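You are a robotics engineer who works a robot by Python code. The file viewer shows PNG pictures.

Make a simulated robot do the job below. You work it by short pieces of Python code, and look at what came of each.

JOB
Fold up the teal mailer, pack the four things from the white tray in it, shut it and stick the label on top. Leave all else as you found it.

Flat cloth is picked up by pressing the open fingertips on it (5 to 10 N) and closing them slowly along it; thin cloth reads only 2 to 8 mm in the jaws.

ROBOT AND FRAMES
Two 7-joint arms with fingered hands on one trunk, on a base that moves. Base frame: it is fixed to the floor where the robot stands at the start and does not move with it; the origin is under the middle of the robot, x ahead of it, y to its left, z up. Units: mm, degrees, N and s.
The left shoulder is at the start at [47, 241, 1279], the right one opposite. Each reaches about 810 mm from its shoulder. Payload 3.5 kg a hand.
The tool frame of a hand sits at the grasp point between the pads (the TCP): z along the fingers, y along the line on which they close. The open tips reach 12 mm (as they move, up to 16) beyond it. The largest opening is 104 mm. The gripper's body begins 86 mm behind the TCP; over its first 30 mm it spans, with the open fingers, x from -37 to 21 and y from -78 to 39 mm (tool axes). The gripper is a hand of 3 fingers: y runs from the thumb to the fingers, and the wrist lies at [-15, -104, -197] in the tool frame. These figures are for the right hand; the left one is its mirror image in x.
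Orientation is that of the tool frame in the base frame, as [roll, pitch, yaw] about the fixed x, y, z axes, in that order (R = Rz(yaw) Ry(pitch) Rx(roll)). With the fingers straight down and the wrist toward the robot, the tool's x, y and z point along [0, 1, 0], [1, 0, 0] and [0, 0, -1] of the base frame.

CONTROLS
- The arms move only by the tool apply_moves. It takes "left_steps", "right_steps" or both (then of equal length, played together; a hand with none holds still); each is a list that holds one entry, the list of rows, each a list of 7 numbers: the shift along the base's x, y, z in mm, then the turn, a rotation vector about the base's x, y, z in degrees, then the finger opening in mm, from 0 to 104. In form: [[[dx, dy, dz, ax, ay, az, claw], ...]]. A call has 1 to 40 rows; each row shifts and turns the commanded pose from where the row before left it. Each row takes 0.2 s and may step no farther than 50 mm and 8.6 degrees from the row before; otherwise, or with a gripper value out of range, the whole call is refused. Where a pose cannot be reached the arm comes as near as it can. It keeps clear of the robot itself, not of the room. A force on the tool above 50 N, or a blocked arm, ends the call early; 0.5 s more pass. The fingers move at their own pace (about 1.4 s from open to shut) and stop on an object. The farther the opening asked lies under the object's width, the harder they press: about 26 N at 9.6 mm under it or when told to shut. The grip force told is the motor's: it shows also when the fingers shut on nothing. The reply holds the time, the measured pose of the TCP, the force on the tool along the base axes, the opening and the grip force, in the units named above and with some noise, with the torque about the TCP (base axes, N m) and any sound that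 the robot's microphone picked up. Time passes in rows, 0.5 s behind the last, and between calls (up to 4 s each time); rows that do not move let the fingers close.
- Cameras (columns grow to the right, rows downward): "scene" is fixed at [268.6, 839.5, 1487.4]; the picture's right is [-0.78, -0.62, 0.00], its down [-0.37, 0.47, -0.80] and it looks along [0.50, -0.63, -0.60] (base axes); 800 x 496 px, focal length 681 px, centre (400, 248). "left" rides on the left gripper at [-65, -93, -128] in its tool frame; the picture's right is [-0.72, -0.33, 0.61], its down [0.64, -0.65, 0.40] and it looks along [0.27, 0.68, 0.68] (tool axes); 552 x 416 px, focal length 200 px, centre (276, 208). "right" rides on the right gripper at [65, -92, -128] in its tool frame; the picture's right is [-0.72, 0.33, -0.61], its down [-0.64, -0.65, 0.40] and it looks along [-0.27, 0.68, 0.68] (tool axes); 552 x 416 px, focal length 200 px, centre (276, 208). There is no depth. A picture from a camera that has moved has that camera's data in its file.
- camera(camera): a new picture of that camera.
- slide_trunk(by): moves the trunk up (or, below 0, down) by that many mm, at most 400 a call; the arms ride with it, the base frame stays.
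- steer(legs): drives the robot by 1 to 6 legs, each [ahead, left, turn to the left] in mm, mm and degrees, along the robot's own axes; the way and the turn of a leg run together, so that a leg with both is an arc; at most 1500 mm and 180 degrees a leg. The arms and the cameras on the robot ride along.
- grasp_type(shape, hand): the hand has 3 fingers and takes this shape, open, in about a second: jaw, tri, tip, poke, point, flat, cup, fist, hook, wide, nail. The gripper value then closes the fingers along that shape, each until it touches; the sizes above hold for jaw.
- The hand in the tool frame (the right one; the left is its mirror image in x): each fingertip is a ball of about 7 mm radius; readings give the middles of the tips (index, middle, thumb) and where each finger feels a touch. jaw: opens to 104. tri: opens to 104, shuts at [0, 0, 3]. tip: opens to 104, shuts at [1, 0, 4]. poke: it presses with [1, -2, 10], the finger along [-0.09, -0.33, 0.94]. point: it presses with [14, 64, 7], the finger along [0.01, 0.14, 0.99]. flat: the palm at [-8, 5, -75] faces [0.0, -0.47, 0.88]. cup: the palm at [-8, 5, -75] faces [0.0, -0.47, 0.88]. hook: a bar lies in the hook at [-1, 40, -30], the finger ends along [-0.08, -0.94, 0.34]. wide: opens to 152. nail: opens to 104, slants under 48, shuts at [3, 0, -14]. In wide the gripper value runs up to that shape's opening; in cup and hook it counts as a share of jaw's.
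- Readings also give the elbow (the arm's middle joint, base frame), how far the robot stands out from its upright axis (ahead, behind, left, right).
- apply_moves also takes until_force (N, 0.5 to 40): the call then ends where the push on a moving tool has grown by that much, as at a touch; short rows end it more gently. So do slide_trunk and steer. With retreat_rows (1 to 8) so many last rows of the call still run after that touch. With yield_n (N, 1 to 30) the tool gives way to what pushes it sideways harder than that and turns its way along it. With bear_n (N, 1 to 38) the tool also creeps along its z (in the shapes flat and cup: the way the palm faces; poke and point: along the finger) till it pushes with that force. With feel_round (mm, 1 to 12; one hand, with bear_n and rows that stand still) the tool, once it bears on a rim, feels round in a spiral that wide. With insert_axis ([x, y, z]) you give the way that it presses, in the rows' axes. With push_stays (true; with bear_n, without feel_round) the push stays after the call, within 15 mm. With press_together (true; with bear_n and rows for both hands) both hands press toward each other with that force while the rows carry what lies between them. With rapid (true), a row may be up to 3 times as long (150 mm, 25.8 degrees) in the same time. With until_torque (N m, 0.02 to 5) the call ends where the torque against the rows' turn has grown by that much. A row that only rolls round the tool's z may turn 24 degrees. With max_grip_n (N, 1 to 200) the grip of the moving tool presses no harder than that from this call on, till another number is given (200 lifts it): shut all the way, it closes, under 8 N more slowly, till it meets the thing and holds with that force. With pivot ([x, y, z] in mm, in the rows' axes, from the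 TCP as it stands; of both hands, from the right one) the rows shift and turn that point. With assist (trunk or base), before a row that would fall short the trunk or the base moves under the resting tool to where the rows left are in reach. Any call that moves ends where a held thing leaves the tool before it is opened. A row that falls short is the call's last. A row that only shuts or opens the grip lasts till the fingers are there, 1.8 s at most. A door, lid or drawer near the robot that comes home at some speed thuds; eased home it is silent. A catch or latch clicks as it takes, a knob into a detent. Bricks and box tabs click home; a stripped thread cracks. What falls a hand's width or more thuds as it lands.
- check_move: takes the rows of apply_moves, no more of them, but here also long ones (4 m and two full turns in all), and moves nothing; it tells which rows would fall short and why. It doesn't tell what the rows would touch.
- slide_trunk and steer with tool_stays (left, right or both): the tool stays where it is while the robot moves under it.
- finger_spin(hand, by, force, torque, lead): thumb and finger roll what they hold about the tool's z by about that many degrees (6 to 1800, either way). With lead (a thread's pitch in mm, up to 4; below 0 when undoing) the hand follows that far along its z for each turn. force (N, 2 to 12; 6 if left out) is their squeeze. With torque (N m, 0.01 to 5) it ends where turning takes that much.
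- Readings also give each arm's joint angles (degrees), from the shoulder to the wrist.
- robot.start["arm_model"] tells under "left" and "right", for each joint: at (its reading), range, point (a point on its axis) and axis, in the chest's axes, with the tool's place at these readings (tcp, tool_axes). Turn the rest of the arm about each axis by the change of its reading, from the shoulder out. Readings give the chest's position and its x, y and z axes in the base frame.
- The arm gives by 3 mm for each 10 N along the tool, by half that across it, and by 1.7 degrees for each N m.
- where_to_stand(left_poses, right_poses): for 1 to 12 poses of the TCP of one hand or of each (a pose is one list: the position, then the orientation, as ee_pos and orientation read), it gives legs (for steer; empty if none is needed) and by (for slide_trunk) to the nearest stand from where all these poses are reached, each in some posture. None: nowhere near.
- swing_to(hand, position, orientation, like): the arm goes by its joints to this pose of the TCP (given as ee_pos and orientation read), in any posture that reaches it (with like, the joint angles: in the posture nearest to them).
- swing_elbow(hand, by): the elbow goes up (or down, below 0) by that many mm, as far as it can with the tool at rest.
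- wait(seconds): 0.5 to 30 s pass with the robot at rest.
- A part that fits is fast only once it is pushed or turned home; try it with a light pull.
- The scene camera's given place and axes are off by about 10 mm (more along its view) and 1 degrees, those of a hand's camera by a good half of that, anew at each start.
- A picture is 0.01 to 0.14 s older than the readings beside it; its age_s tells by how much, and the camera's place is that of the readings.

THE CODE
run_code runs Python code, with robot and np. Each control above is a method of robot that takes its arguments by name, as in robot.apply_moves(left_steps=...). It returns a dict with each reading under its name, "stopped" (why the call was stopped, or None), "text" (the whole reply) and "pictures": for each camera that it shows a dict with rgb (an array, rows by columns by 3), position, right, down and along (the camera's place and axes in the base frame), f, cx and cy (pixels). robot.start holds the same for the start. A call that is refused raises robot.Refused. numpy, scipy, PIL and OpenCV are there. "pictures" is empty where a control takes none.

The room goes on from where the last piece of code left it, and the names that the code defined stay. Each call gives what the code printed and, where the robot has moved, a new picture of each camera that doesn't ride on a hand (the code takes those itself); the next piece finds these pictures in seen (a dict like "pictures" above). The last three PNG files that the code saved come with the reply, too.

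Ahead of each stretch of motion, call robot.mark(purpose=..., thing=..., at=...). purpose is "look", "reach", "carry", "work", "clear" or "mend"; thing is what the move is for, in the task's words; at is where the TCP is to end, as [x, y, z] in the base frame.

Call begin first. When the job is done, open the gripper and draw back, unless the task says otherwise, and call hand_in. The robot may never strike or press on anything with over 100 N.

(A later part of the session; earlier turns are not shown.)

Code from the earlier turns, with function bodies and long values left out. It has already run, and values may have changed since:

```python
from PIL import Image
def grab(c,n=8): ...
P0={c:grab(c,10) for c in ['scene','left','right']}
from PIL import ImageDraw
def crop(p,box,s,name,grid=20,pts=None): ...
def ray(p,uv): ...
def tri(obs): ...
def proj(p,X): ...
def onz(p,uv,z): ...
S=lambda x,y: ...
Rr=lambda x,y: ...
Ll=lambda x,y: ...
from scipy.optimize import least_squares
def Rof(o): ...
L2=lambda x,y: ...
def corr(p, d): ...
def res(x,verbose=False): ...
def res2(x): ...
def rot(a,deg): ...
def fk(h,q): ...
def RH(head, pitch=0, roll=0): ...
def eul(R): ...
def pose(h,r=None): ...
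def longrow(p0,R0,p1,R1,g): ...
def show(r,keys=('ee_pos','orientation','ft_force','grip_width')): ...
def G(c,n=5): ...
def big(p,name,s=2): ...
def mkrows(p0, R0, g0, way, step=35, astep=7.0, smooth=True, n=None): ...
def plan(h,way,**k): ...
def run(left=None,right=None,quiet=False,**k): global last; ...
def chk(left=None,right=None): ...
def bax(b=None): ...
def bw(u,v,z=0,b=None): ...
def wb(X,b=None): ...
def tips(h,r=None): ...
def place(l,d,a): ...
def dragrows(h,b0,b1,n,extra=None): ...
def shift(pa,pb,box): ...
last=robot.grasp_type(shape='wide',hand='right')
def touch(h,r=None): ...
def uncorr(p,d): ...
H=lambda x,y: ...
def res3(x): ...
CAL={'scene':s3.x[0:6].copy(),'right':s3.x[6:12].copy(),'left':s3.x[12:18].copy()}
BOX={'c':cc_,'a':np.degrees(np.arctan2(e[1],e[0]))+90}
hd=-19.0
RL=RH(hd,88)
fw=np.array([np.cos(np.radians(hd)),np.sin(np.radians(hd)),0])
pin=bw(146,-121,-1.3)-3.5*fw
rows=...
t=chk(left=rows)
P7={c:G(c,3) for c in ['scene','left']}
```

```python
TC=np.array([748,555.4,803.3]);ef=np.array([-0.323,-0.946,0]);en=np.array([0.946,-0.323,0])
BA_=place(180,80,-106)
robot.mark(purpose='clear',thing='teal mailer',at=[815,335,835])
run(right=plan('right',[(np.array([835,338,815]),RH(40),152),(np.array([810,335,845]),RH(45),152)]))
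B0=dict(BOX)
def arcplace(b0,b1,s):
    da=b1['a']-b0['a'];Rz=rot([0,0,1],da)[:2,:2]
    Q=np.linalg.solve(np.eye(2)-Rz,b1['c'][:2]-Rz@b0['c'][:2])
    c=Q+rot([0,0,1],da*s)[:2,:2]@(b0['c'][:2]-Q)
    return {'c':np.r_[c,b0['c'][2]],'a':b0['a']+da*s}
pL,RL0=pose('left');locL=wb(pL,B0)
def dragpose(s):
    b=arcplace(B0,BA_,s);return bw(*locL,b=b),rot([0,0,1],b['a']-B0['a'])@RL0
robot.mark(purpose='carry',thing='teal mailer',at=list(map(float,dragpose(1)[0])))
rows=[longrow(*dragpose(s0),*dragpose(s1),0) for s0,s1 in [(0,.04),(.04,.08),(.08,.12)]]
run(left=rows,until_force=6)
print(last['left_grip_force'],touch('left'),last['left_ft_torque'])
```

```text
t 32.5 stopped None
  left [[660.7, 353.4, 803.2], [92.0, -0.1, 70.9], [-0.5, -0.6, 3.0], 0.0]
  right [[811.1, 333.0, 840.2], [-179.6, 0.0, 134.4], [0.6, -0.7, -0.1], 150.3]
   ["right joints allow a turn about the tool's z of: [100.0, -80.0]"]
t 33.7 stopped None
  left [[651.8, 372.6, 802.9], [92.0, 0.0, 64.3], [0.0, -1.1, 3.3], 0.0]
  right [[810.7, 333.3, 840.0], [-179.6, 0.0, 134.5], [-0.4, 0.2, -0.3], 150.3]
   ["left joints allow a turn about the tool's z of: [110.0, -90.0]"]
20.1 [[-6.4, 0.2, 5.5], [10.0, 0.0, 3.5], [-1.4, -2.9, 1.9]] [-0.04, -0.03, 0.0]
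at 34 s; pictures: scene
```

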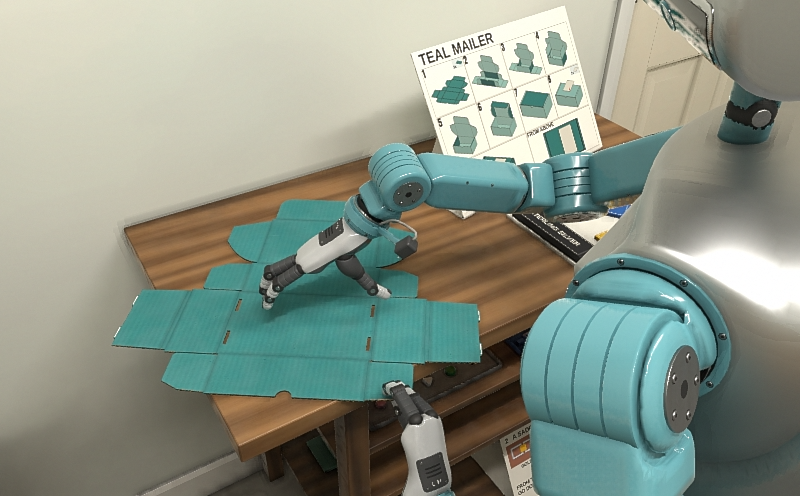

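```python
def mir(poly): return [(-u,v) for u,v in poly]
earF=[(105.3,-71),(163,-71),(166.7,-74),(166.7,-121.5),(142,-134.8),(105.3,-134.8)]
earB=[(u,-v) for u,v in earF]
wing=[(97.3,142),(110,144),(125,153),(143,172),(160.5,199),(160.5,239),(97.3,264)]
outer=[(107.5,-67.5),(181.3,-67.5),(181.3,67.5),(107.5,67.5)]
strip=[(181.3,-62.5),(188,-62.5),(188,62.5),(181.3,62.5)]
inner=[(188,-62.5),(258,-60.7),(258,-44),(261.5,-43),(261.5,-27),(258,-26),(258,26),(261.5,27),(261.5,43),(258,44),(258,60.7),(188,62.5)]
PAN={ # name: parent, hinge point, axis (flat coords, + folds up), polygon
'base':(None,None,None,[(-107.5,-67),(107.5,-67),(107.5,67),(-107.5,67)]),
'front':('base',(0,-67),(-1,0,0),[(-105.3,-67),(105.3,-67),(105.3,-138.5),(11,-138.5),(7,-131),(0,-129),(-7,-131),(-11,-138.5),(-105.3,-138.5)]),
'back':('base',(0,67),(1,0,0),[(-105.3,67),(105.3,67),(105.3,140),(-105.3,140)]),
'eFR':('front',(105.3,0),(0,-1,0),earF),'eFL':('front',(-105.3,0),(0,1,0),mir(earF)),
'eBR':('back',(105.3,0),(0,-1,0),earB),'eBL':('back',(-105.3,0),(0,1,0),mir(earB)),
'oR':('base',(107.5,0),(0,-1,0),outer),'oL':('base',(-107.5,0),(0,1,0),mir(outer)),
'sR':('oR',(181.3,0),(0,-1,0),strip),'sL':('oL',(-181.3,0),(0,1,0),mir(strip)),
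'iR':('sR',(188,0),(0,-1,0),inner),'iL':('sL',(-188,0),(0,1,0),mir(inner)),
'lid':('back',(0,140),(1,0,0),[(-97.3,140),(97.3,140),(97.3,267),(-97.3,267)]),
'wR':('lid',(97.3,0),(0,-1,0),wing),'wL':('lid',(-97.3,0),(0,1,0),mir(wing)),
'tuck':('lid',(0,267),(1,0,0),[(-91.5,267),(91.5,267),(91,320),(87,330),(76,334),(-76,334),(-87,330),(-91,320)])}
ANG={k:0.0 for k in PAN}
def ptf(name,ang):
    par,hp,ax,_=PAN[name]
    if par is None: return np.eye(3),np.zeros(3)
    R,t=ptf(par,ang);h=np.array([hp[0],hp[1],-1.25]);Ri=rot(ax,ang.get(name,0))
    return R@Ri,R@(h-Ri@h)+t
def pp(name,u,v,w=0,ang=None,b=None):
    R,t=ptf(name,ang or ANG);return bw(*(R@np.array([u,v,w])+t),b=b)
def overlay(p,box,s,name,ang=None,b=None,only=None,extra=None):
    im=Image.fromarray(p['rgb']).crop(box).resize((int((box[2]-box[0])*s),int((box[3]-box[1])*s)),Image.BICUBIC)
    d=ImageDraw.Draw(im)
    for k,(par,hp,ax,poly) in PAN.items():
        if only is not None and k not in only: continue
        X=np.array([pp(k,u,v,0,ang,b) for u,v in poly+[poly[0]]])
        if ((X-p['position'])@p['along']).min()<15: continue
        q=(proj(p,X)-box[:2])*s
        d.line([tuple(a) for a in q],fill=(255,40,40),width=1)
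    if extra is not None:
        for X in extra:
            x,y=(proj(p,X)-box[:2])*s;d.ellipse([x-3,y-3,x+3,y+3],fill='yellow')
    g=20
    for x in range((box[0]//g+1)*g,box[2],g): d.line([((x-box[0])*s,0),((x-box[0])*s,8)],fill='red'); d.text(((x-box[0])*s+2,8),str(x),fill='red')
    for y in range((box[1]//g+1)*g,box[3],g): d.line([(0,(y-box[1])*s),(8,(y-box[1])*s)],fill='red'); d.text((10,(y-box[1])*s-5),str(y),fill='red')
    im.save(name)
def fit(obsl,free=(),pose_=True,b=None,ang=None,verbose=True):
    # obsl: (picture, panel, (u,v), pixel)
    b=b or BOX;ang=dict(ang or ANG)
    def un(x):
        a=dict(ang);a.update({k:x[3+i] for i,k in enumerate(free)})
        return ({'c':b['c']+[x[0],x[1],0],'a':b['a']+x[2]} if pose_ else b),a
    def r(x):
        bb,a=un(x);return np.r_[np.concatenate([proj(p,pp(k,*uv,ang=a,b=bb))-px for p,k,uv,px in obsl]),x[:3]*1e-3]
    s=least_squares(r,np.r_[0,0,0,[ang[k] for k in free]]);bb,a=un(s.x)
    if verbose: print('fit',bb['c'].round(1),round(bb['a'],1),{k:round(a[k],1) for k in free},'res',s.fun[:-3].round(1))
    return bb,a
def teal(p):
    a=p['rgb'].astype(float);return ((a[...,1]+a[...,2])/2-a[...,0])/(a.sum(-1)/3+10)
def edgefit(ps,panels,free=(),pose_=True,b=None,ang=None,rng=(8,4,2),verbose=True):
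    # snap the outline of the given panels to teal/non-teal edges
    from scipy.ndimage import map_coordinates,gaussian_filter
    b=b or BOX;ang=dict(ang or ANG);Ts=[gaussian_filter(teal(p),0.7) for p in ps]
    smp=[]
    for k in panels:
        poly=np.array(PAN[k][3],float);cen=poly.mean(0)
        for a_,b_ in zip(poly,np.roll(poly,-1,0)):
            L=np.linalg.norm(b_-a_)
            if L<10: continue
            n=np.array([(b_-a_)[1],-(b_-a_)[0]])/L
            if n@((a_+b_)/2-cen)<0: n=-n
            for t in np.arange(4,L-3,6)/L: smp.append((k,a_+(b_-a_)*t,n,(b_-a_)/L))
    def un(x):
        a=dict(ang);a.update({k:x[3+i] for i,k in enumerate(free)})
        return ({'c':b['c']+[x[0],x[1],0],'a':b['a']+x[2]} if pose_ else b),a
    def pts(x,off=None):
        bb,a=un(x);T={k:ptf(k,a) for k in panels};eu,ev=bax(bb);M=np.stack([eu,ev,[0,0,1]],1)
        return np.array([bb['c']+M@(T[k][0]@np.r_[uv+(0 if off is None else (n if off==0 else t)),-1.0]+T[k][1]) for k,uv,n,t in smp])
    x=np.r_[0,0,0,[ang[k] for k in free]].astype(float)
    for w in rng:
        M=[]
        for p,T in zip(ps,Ts):
            X=pts(x);q=proj(p,X);qn=proj(p,pts(x,0))-q;qt=proj(p,pts(x,1))-q
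            nn=np.stack([qt[:,1],-qt[:,0]],1);nn/=np.linalg.norm(nn,axis=1)[:,None]+1e-9;nn*=np.sign((nn*qn).sum(1))[:,None]
            ts=np.arange(-w-2,w+2.01,0.25);S_=q[:,None]+nn[:,None]*ts[None,:,None]
            V=map_coordinates(T,[S_[...,1]-0.5,S_[...,0]-0.5],order=1,cval=np.nan)
            D=V[:,:-16]-V[:,16:];D2=np.nan_to_num(V[:,6:-10]-V[:,10:-6])
            j=D2.argmax(1);ii=np.arange(len(j))
            ok=(np.nan_to_num(D[ii,j])>0.3)&(np.nan_to_num(V[ii,j+16],nan=9)<0.25)&(((X-p['position'])@p['along'])>20)
            M.append((p,ok,q+nn*ts[j+8][:,None],nn))
        def r(x_):
            X=pts(x_);return np.r_[np.concatenate([((proj(p,X)-m)*nn).sum(1)[ok] for p,ok,m,nn in M]),(x_-x)*0.01]
        s=least_squares(r,x,loss='cauchy',f_scale=max(0.7,w/4));x=s.x
    bb,a=un(x)
    if verbose: print('edgefit',bb['c'].round(1),round(bb['a'],2),{k:round(a[k],1) for k in free},'n',[int(m[1].sum()) for m in M],'med',np.median(np.abs(s.fun)).round(2))
    return bb,a
ps=G('scene',3)
b0,_=edgefit([corr(P0['scene'],CAL['scene'])],list(PAN),b=B0)
bb,_=fit([(ps,'iL',(-258,-60.7),(112,345)),(ps,'iR',(258,-60.7),(481,363)),(ps,'front',(0,-129),(283,391))])
BOX,_=edgefit([ps],list(PAN),b=bb)
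overlay(ps,(90,170,520,430),3.5,'a.png')
print(wb(pose('left')[0]),locL)
```

```text
edgefit [852.2 350.1 803.3] -51.46 {} n [303] med 0.52
fit [842.6 358.1 803.3] -54.7 {} res [-0.3 -0.4 -1.   0.3  1.2  0.3]
edgefit [843.1 357.9 803.3] -54.4 {} n [299] med 0.71
[ 147.01231772 -123.31180911   -0.4       ] [ 148.14198424 -122.61814255   -0.1       ]
at 34 s; pictures: a.png
```

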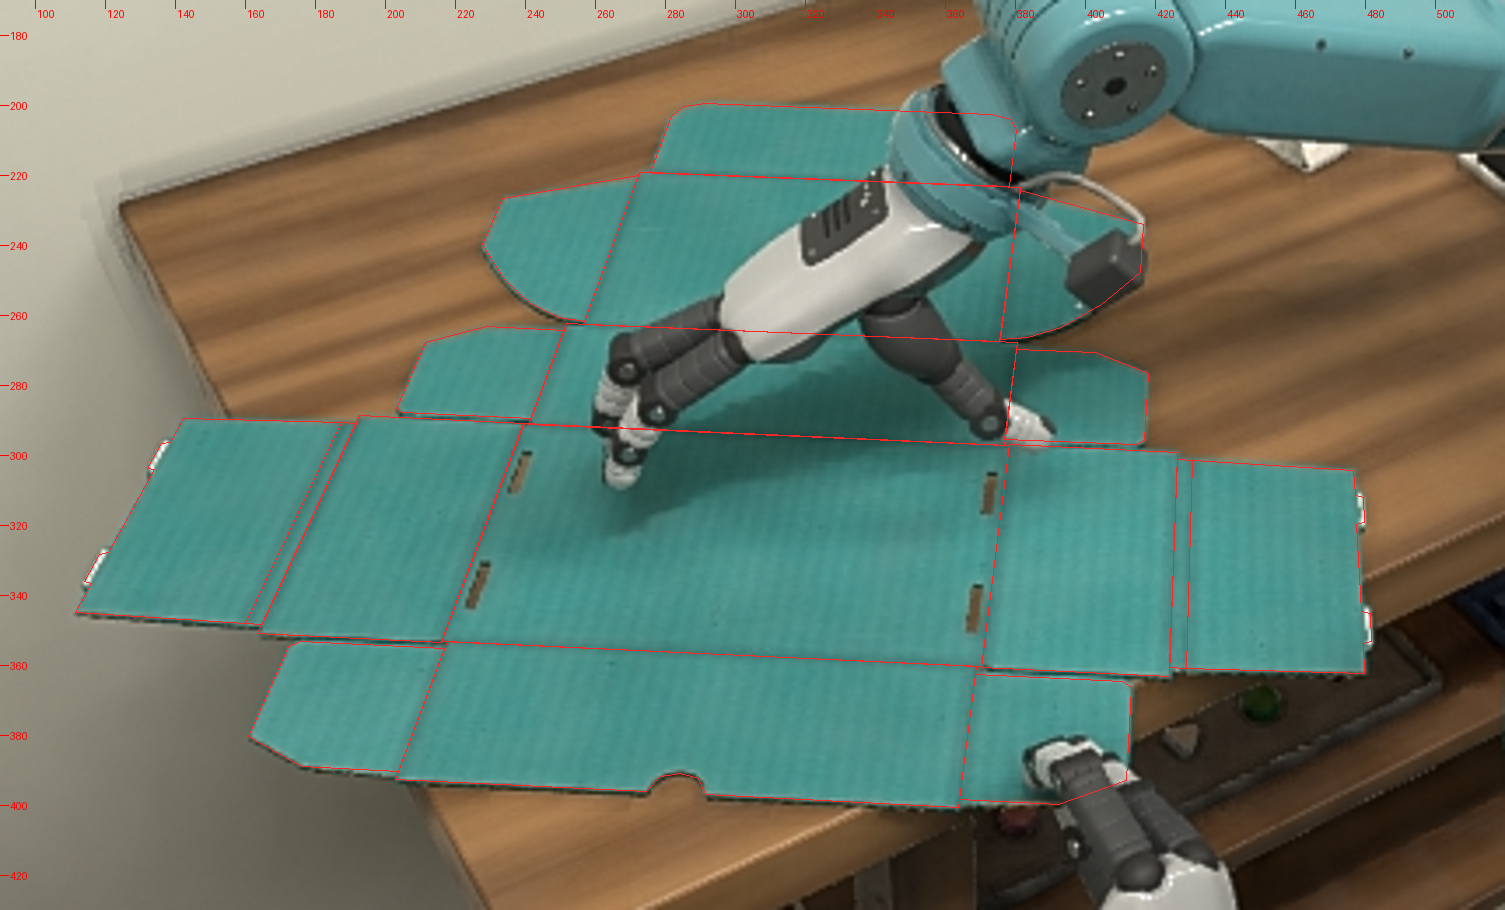

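```python
dirv=np.array([np.cos(np.radians(-14)),np.sin(np.radians(-14)),0])
pL,RL0=pose('left');tL=pL-72*dirv
Bp={'c':BOX['c']-72*dirv,'a':BOX['a']}
RP=RH(62,-8)
def tcp_for(R,loc,X): return np.array(X,float)-R@np.array(loc,float)
midloc=np.array([-11,82.5,-12.5])
tR=tcp_for(RP,midloc,bw(20,-5,26,b=Bp))
robot.mark(purpose='carry',thing='teal mailer',at=list(map(float,tL)))
rl=plan('left',[(tL,RL0,0)],n=7);rr=plan('right',[(tR,RP,152)],n=7)
t=chk(left=rl,right=rr)
if 'short' not in t:
    run(left=rl,right=rr)
    ps=G('scene',3)
    BOX,_=edgefit([ps],list(PAN),b=Bp)
    overlay(ps,(130,200,560,470),3.5,'a.png')
    print(wb(pose('left')[0]),wb(tips('right')),touch('left'))
```

```text
every row is in reach
left fingertips at the last pose, as now bent (base frame): [[584.0, 383.0, 806.0], [589.0, 398.0, 807.0], [583.0, 389.0, 794.0]]
right fingertips at the last pose, as now bent (base frame): [[738.0, 377.0, 831.0], [753.0, 369.0, 830.0], [667.0, 228.0, 855.0]]
t 35.6 stopped None
  left [[583.4, 391.1, 802.5], [91.8, -0.1, 64.4], [-0.3, 0.4, 0.6], 0.0]
  right [[702.7, 300.5, 828.4], [-172.0, -0.2, 152.3], [0.0, 0.3, 0.6], 150.3]
   ["left joints allow a turn about the tool's z of: [120.0, -80.0]", "right joints allow a turn about the tool's z of: [60.0, -130.0]"]
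edgefit [774.4 377.6 803.3] -54.53 {} n [274] med 0.7
[ 147.76711741 -121.82316471   -0.8       ] [[ 30.57069365 -22.02795959  27.10770421]
 [ 22.92148675  -7.40582055  27.22032642]
 [174.51023643  57.25802405  50.5725891 ]] [[-5.7, 0.4, 4.4], [11.4, 0.4, 3.2], [0.2, -3.0, 1.6]]
at 36 s; pictures: scene, a.png
```

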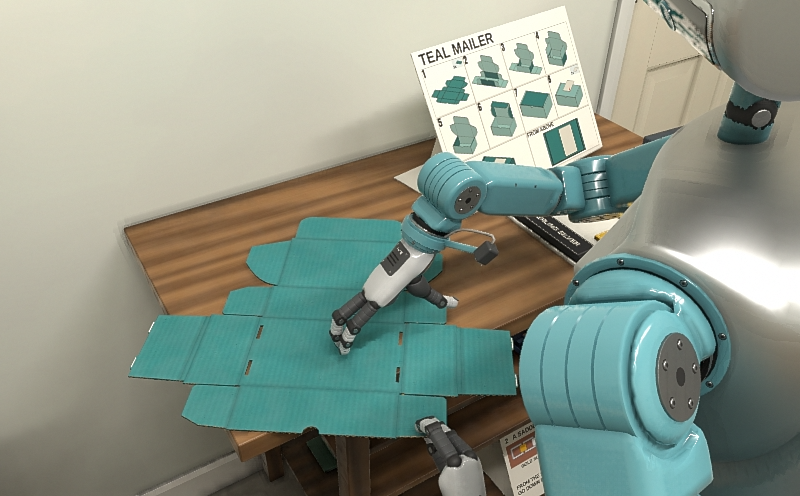

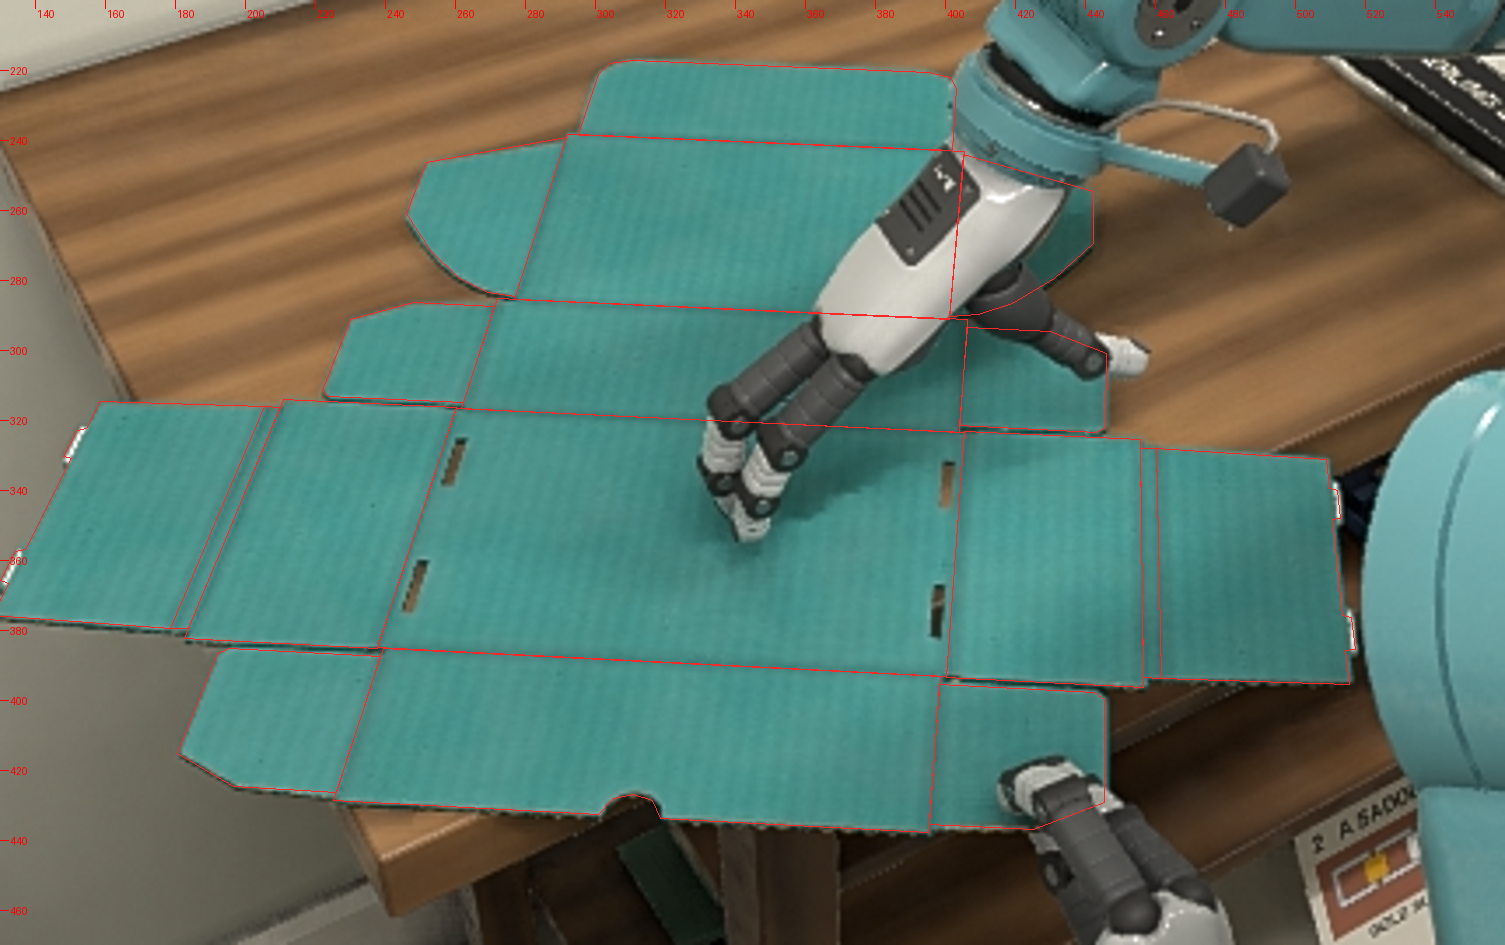

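```python
RP=RH(62,-6,5)
robot.mark(purpose='reach',thing='teal mailer',at=list(map(float,tcp_for(RP,midloc,bw(20,-3,8)))))
rr=plan('right',[(tcp_for(RP,midloc,bw(20,-3,14)),RP,152)])
run(right=rr+[[0,0,-3,0,0,0,152]]*5,until_force=2.5,quiet=True)
run(right=[[0,0,0,0,0,0,152]]*2,bear_n=6,push_stays=True)
print(touch('right'))
pR,RR=pose('right');tc=[t for t in touch('right') if t is not None]
Q=pR+RR@np.mean(tc,0);print('pin',Q,wb(Q))
da=-112-BOX['a']
pL,RL0=pose('left')
def sw(s):
    Rz=rot([0,0,1],da*s);return Q+Rz@(pL-Q),Rz@RL0
ss=np.linspace(0,1,15);ss=0.5*ss+0.5*ss*ss*(3-2*ss)
rl=[longrow(*sw(a),*sw(b),0) for a,b in zip(ss[:-1],ss[1:])]
robot.mark(purpose='carry',thing='teal mailer',at=list(map(float,sw(1)[0])))
t=chk(left=rl)
if 'short' not in t:
    run(left=rl[:7]);print(touch('left'),touch('right'))
    Rz=rot([0,0,1],da*ss[7]);Bp={'c':np.r_[(Q+Rz@(BOX['c']-Q))[:2],803.3],'a':BOX['a']+da*ss[7]};print(Bp)
    ps=G('scene',2)
    Bq,_=edgefit([ps],list(PAN),b=Bp,rng=(14,8,4,2))
    overlay(ps,(130,200,560,496),3.5,'a.png',b=Bq)
    print(wb(pose('left')[0],Bq),wb(Q,Bq))
```

```text
t 38.5 stopped None
  left [[583.4, 391.4, 802.4], [91.9, 0.0, 64.5], [0.5, 0.7, 0.2], 0.0]
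  right [[709.3, 300.1, 805.9], [-174.7, -4.6, 152.1], [0.7, -0.8, 5.2], 150.3]
   ["right joints allow a turn about the tool's z of: [80.0, -110.0]"]
[None, [-14.8, 88.0, -7.5], None]
pin [763.61672129 371.27287367 804.05450758] [12.49848847 -1.10208289  0.75450758]
left hand would fall short: row 13, 14 (row 13: joint 6 at its end (1 is at the shoulder); short by 3.0 mm and 1.0 degrees; the last pose is in reach with the trunk moved by -50.0 mm; with assist the robot looks for a place from which the rows are in reach)
left fingertips at the last pose, as now bent (base frame): [[678.0, 528.0, 806.0], [695.0, 532.0, 807.0], [684.0, 532.0, 794.0]]
at 38 s; pictures: scene
```

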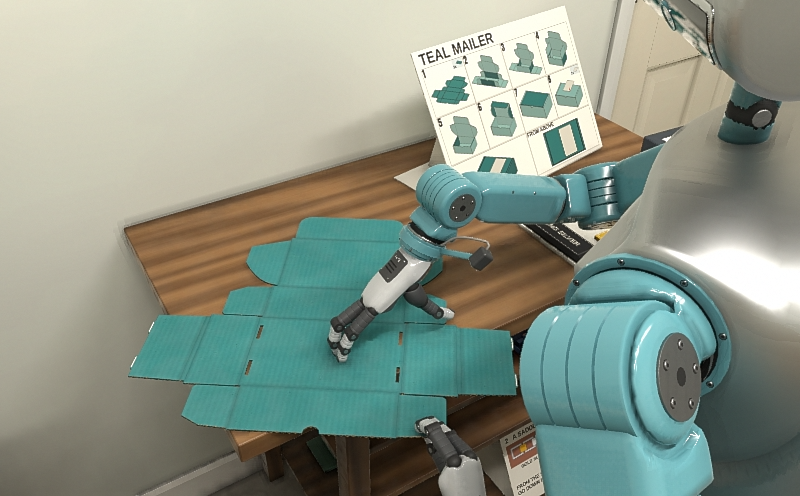

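```python
def sw(s):
    return Q+rot([0,0,1],da*s)@(pL-Q),rot([0,0,1],da*s*0.82)@RL0
rl=[longrow(*sw(a),*sw(b),0) for a,b in zip(ss[:-1],ss[1:])]
t=chk(left=rl)
if 'short' not in t:
    run(left=rl[:7]);print(touch('left'),touch('right'))
    Rz=rot([0,0,1],da*ss[7]);Bp={'c':np.r_[(Q+Rz@(BOX['c']-Q))[:2],803.3],'a':BOX['a']+da*ss[7]};print(Bp)
    ps=G('scene',2)
    Bq,_=edgefit([ps],list(PAN),b=Bp,rng=(14,8,4,2))
    overlay(ps,(130,200,560,496),3.5,'a.png',b=Bq)
    print(wb(pose('left')[0],Bq),wb(Q,Bq))
```

```text
every row is in reach
left fingertips at the last pose, as now bent (base frame): [[679.0, 527.0, 806.0], [695.0, 534.0, 807.0], [684.0, 532.0, 794.0]]
t 40.2 stopped None
  left [[614.1, 475.8, 804.5], [91.9, -0.1, 40.9], [-1.1, -0.1, 0.0], 0.0]
  right [[709.2, 300.5, 805.4], [-175.3, -4.5, 152.2], [1.1, 1.6, 6.0], 151.0]
   ["left joints allow a turn about the tool's z of: [160.0, -110.0]"]
[[-5.7, 0.0, 5.7], [10.9, 0.8, 2.5], [-0.6, -2.5, 1.5]] [None, [-14.7, 88.2, -6.7], None]
{'c': array([776.15821238, 371.64409074, 803.3       ]), 'a': np.float64(-83.26543694959084)}
edgefit [783.1 386.7 803.3] -77.58 {} n [281] med 0.7
[ 145.8490349  -123.32332118    1.2       ] [22.31857173 10.92046733  0.75450758]
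at 40 s; pictures: scene, a.png
```

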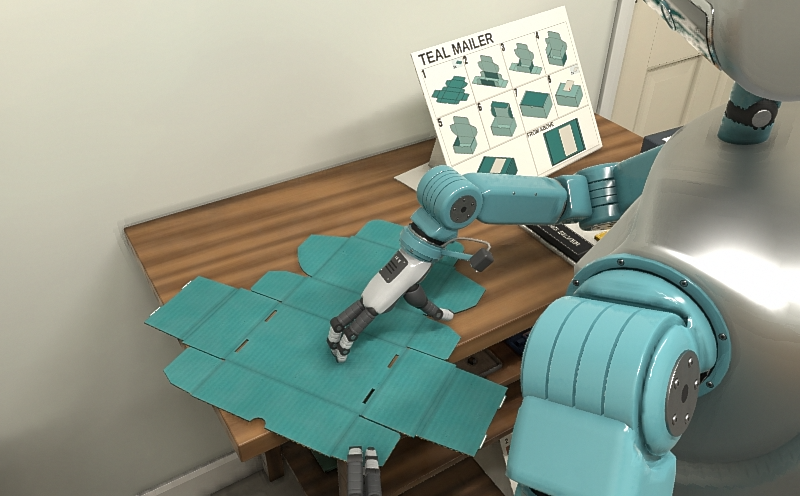

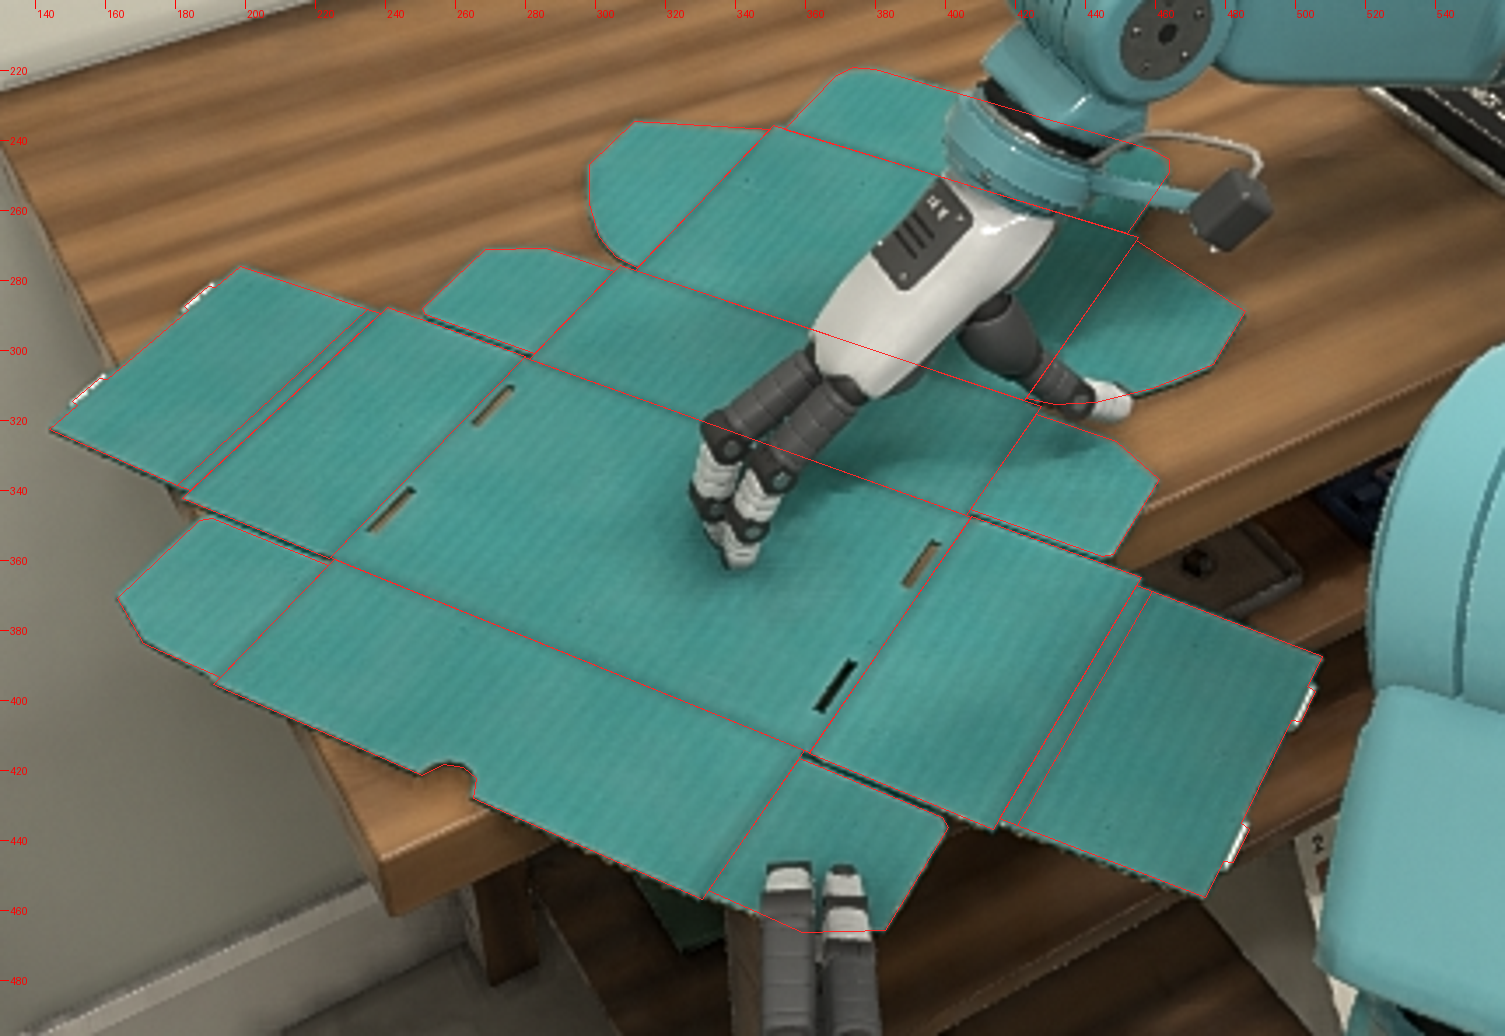

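```python
BOX=Bq
pL,RL0=pose('left')
tgt=np.array([703,560,803.0])
robot.mark(purpose='carry',thing='teal mailer',at=list(map(float,tgt)))
rl=plan('left',[(np.array([650,526,803.0]),rot([0,0,1],-11)@RL0,0),(tgt,rot([0,0,1],-22)@RL0,0)],n=7)
t=chk(left=rl)
if 'short' not in t:
    run(left=rl);print(touch('left'),touch('right'),last['left_joint angles'])
    ps=G('scene',2)
    Bp={'c':np.array([792,392,803.3]),'a':-109}
    Bq,_=edgefit([ps],list(PAN),b=Bp,rng=(14,8,4,2))
    overlay(ps,(130,200,560,496),3.5,'a.png',b=Bq)
    print(wb(pose('left')[0],Bq),wb(tips('right'),Bq),(Bq['c']-TC)@ef,(Bq['c']-TC)@en)
```

```text
left hand would fall short: row 7 (row 7: joint 6 at its end (1 is at the shoulder); short by 8.0 mm and 1.0 degrees; the last pose is in reach with the trunk moved by -50.0 mm; with assist the robot looks for a place from which the rows are in reach)
left fingertips at the last pose, as now bent (base frame): [[700.0, 553.0, 805.0], [715.0, 560.0, 806.0], [705.0, 558.0, 793.0]]
at 40 s; pictures: scene
```

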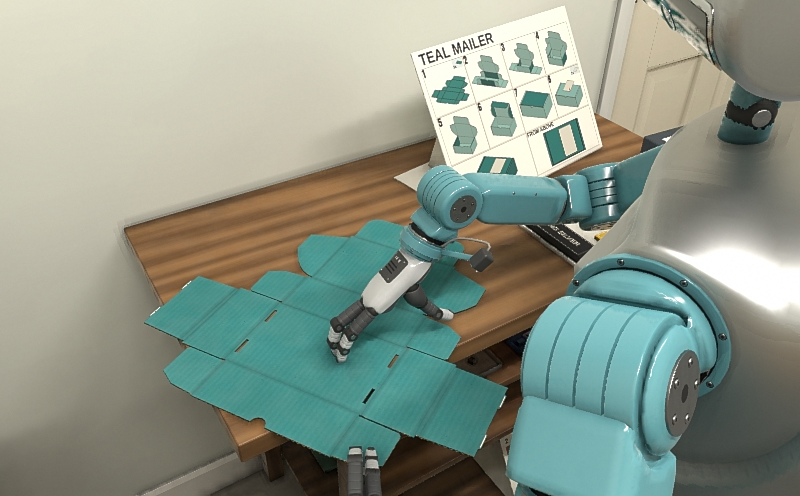

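```python
rl=plan('left',[(np.array([650,526,803.0]),rot([0,0,1],-9)@RL0,0),(tgt,rot([0,0,1],-16)@RL0,0)],n=7)
t=chk(left=rl)
if 'short' not in t:
    run(left=rl);print(touch('left'),touch('right'),last['left_joint angles'])
    ps=G('scene',2)
    Bp={'c':np.array([792,392,803.3]),'a':-109}
    Bq,_=edgefit([ps],list(PAN),b=Bp,rng=(14,8,4,2))
    overlay(ps,(130,200,560,496),3.5,'a.png',b=Bq)
    print(wb(pose('left')[0],Bq),wb(tips('right'),Bq),(Bq['c']-TC)@ef,(Bq['c']-TC)@en)
```

```text
every row is in reach
left fingertips at the last pose, as now bent (base frame): [[701.0, 552.0, 805.0], [715.0, 561.0, 806.0], [705.0, 558.0, 793.0]]
t 42.2 stopped None
  left [[703.3, 561.1, 802.3], [91.9, -0.1, 24.7], [-1.1, 0.8, 1.3], 0.0]
  right [[708.7, 300.4, 805.7], [-175.4, -4.6, 152.0], [0.6, 0.3, 7.0], 150.6]
   ["left joints allow a turn about the tool's z of: [0.0, -140.0]"]
[[-6.3, 0.2, 4.9], [11.0, 0.9, 4.5], [-1.1, -2.7, 2.5]] [None, [-15.7, 86.9, -6.8], None] [28.5, 34.1, -35.1, 31.0, -0.9, 110.3, 49.3]
edgefit [807.2 399.  803.3] -107.96 {} n [271] med 0.67
[ 148.85666844 -122.13495472   -1.        ] [[ 53.81209922  40.53548114   9.82597977]
 [ 35.92271192  44.11095816   7.08266317]
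 [ 75.94687176 204.52086915  23.02841767]] 128.81485950347437 106.54671709103243
at 42 s; pictures: scene, a.png
```

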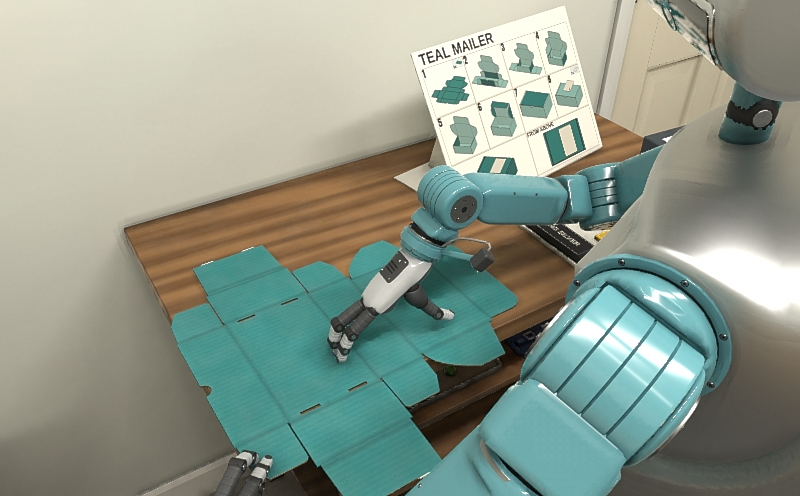

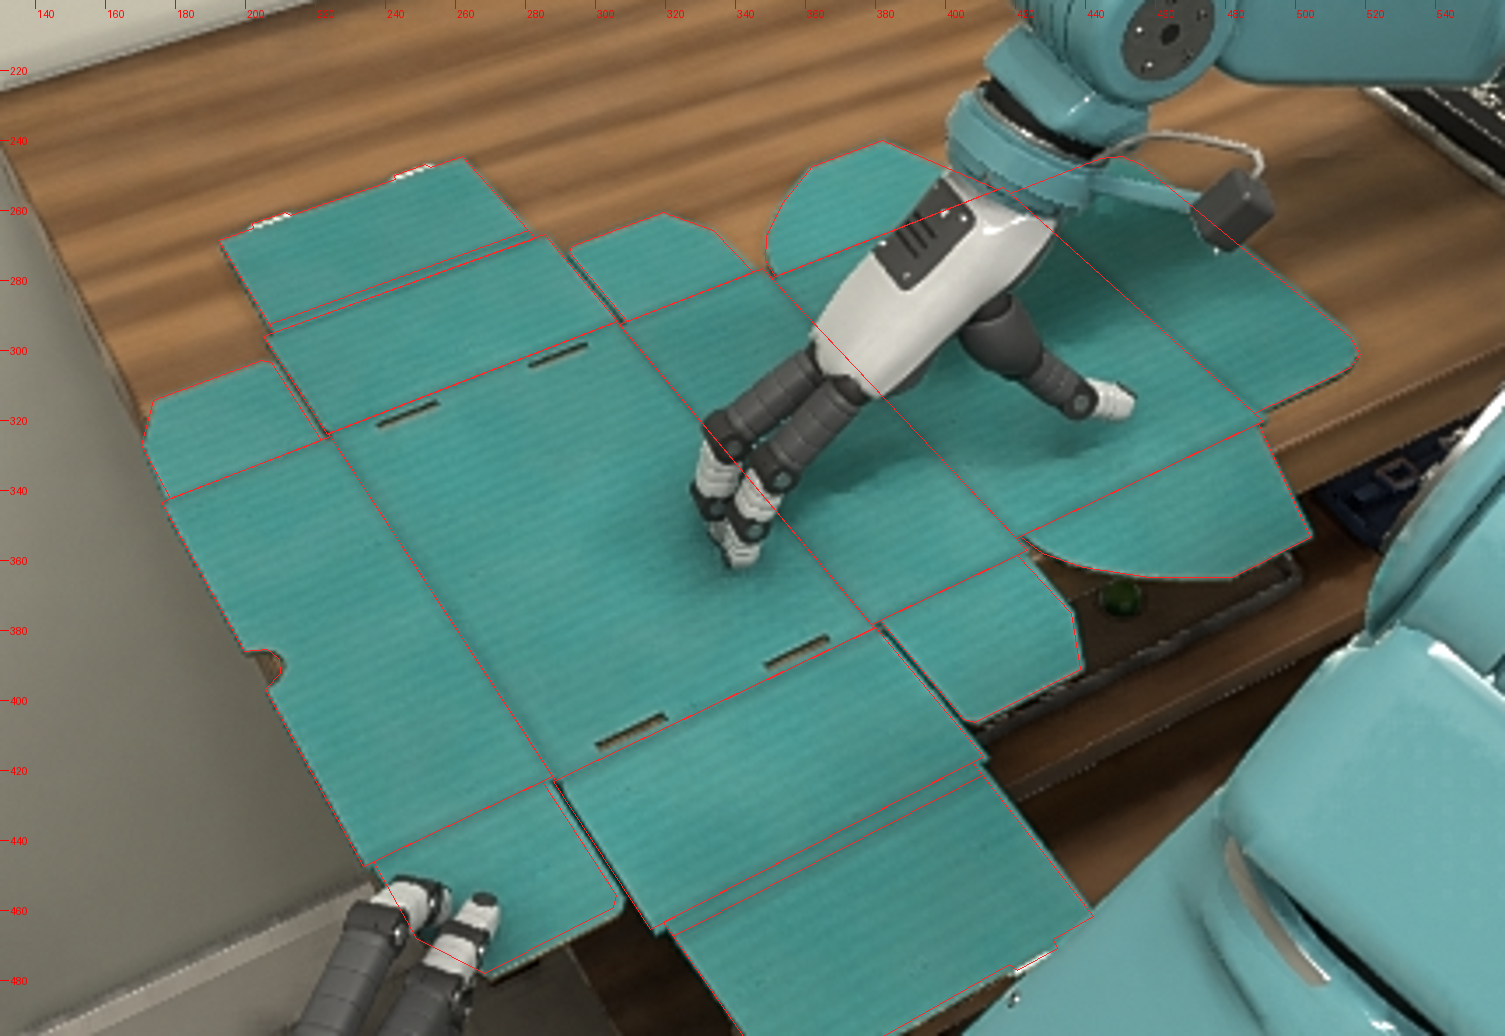

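```python
BOX=Bq
eu,ev=bax()
robot.mark(purpose='work',thing='teal mailer front wall',at=list(map(float,pp('eFR',148,-122,-1,ang={'front':105}))))
d=(-46*ev+6*eu)/3
run(right=[list(map(float,np.r_[d,0,0,0,152]))]*3,bear_n=10,push_stays=True)
ps=G('scene',1);BOX,_=edgefit([ps],list(PAN));eu,ev=bax();print(wb(tips('right')).round(0))
pL,RL0=pose('left');hp=bw(0,-67,-1.25);print(wb(pL))
def fw_(a):
    Rr=rot(-eu,a);return hp+Rr@(pL-hp),Rr@RL0
aa=np.linspace(0,112,17)
rl=[longrow(*fw_(a),*fw_(b),0) for a,b in zip(aa[:-1],aa[1:])]
t=chk(left=rl)
if 'short' not in t:
    run(left=rl[:6]+[[0,0,0,0,0,0,0]]*2);print(touch('left'),last['left_ft_torque'],last['left_joint angles'])
    ps=G('scene',2);ANG['front']=42
    overlay(ps,(130,230,500,496),4,'a.png')
```

```text
t 43.3 stopped None
  left [[702.9, 560.8, 802.5], [91.9, -0.2, 24.7], [-0.6, 1.1, 0.7], 0.0]
  right [[717.4, 345.2, 804.5], [-175.8, -4.5, 151.7], [-1.0, -4.3, 9.8], 150.6]
   ["right joints allow a turn about the tool's z of: [80.0, -90.0]"]
edgefit [807.2 399.  803.3] -107.94 {} n [276] med 0.66
[[ 59.  -5.   9.]
 [ 43.  -0.   7.]
 [ 82. 159.  21.]]
[ 149.03262014 -121.76753805   -0.8       ]
every row is in reach
left fingertips at the last pose, as now bent (base frame): [[680.0, 487.0, 844.0], [689.0, 477.0, 853.0], [684.0, 495.0, 853.0]]
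t 45.4 stopped None
  left [[699.6, 545.8, 837.5], [125.3, -27.1, 16.8], [1.2, 0.6, -2.8], 0.0]
  right [[716.5, 346.5, 802.5], [-175.9, -4.5, 152.1], [-0.3, -0.3, 9.8], 150.4]
   ["left joints allow a turn about the tool's z of: [190.0, -250.0]"]
[[-8.1, 1.3, 5.1], [9.2, -5.6, 2.5], [-1.8, -3.5, 2.1]] [-0.1, 0.04, 0.03] [12.9, 64.4, -30.4, 85.7, -12.9, 68.0, 33.6]
at 45 s; pictures: scene, a.png
```

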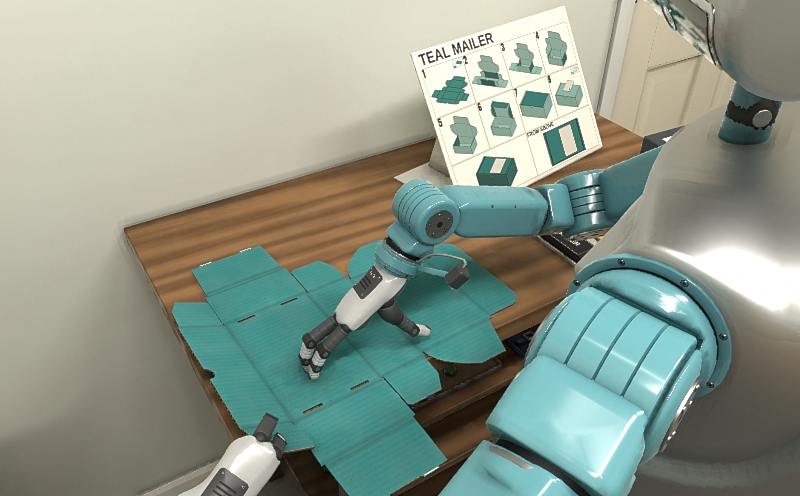

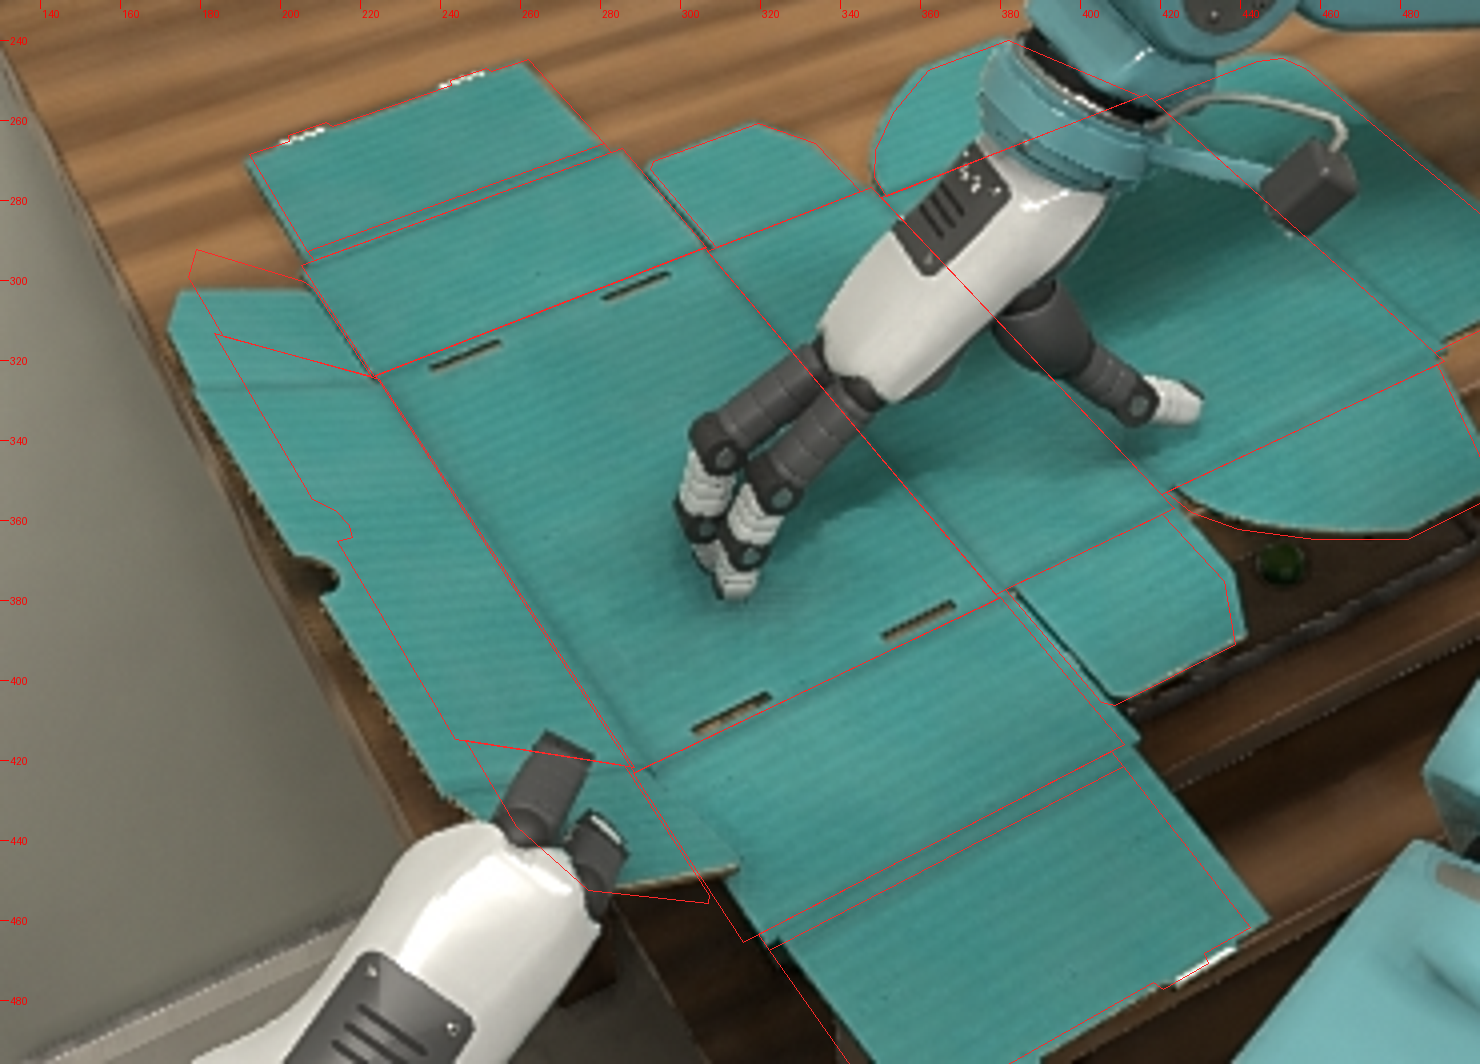

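```python
pr=G('right',2);pl=G('left',2)
ANG['front']=20;ANG['eFR']=18
BOX,ANG=edgefit([ps],[k for k in PAN if k not in('base',)],free=('front','eFL','eFR'))
overlay(ps,(130,230,500,496),4,'a.png');overlay(pl,(0,0,552,416),2,'l.png');overlay(pr,(0,0,552,416),2,'r.png')
def topanel(name,X,ang=None,b=None):
    R,t=ptf(name,ang or ANG);return (wb(X,b)-t)@R
def touches(h):
    p,R=pose(h);return [None if t is None else p+R@np.array(t) for t in (touch(h) or [])]
print([topanel('eFR',x).round(1) for x in touches('left')],last['left_fingertips'])
```

```text
edgefit [805.2 396.4 803.3] -106.65 {'front': np.float64(23.7), 'eFL': np.float64(2.7), 'eFR': np.float64(14.7)} n [284] med 0.58
[array([ 148.3, -114.2,    0.1]), array([ 137.1, -129.2,    1. ]), array([ 145.1, -121.8,   -1.5])] [[-6.6, 5.5, 5.0], [11.1, -0.3, 0.9], [-3.1, -8.1, 3.1]]
at 45 s; pictures: a.png, l.png, r.png
```

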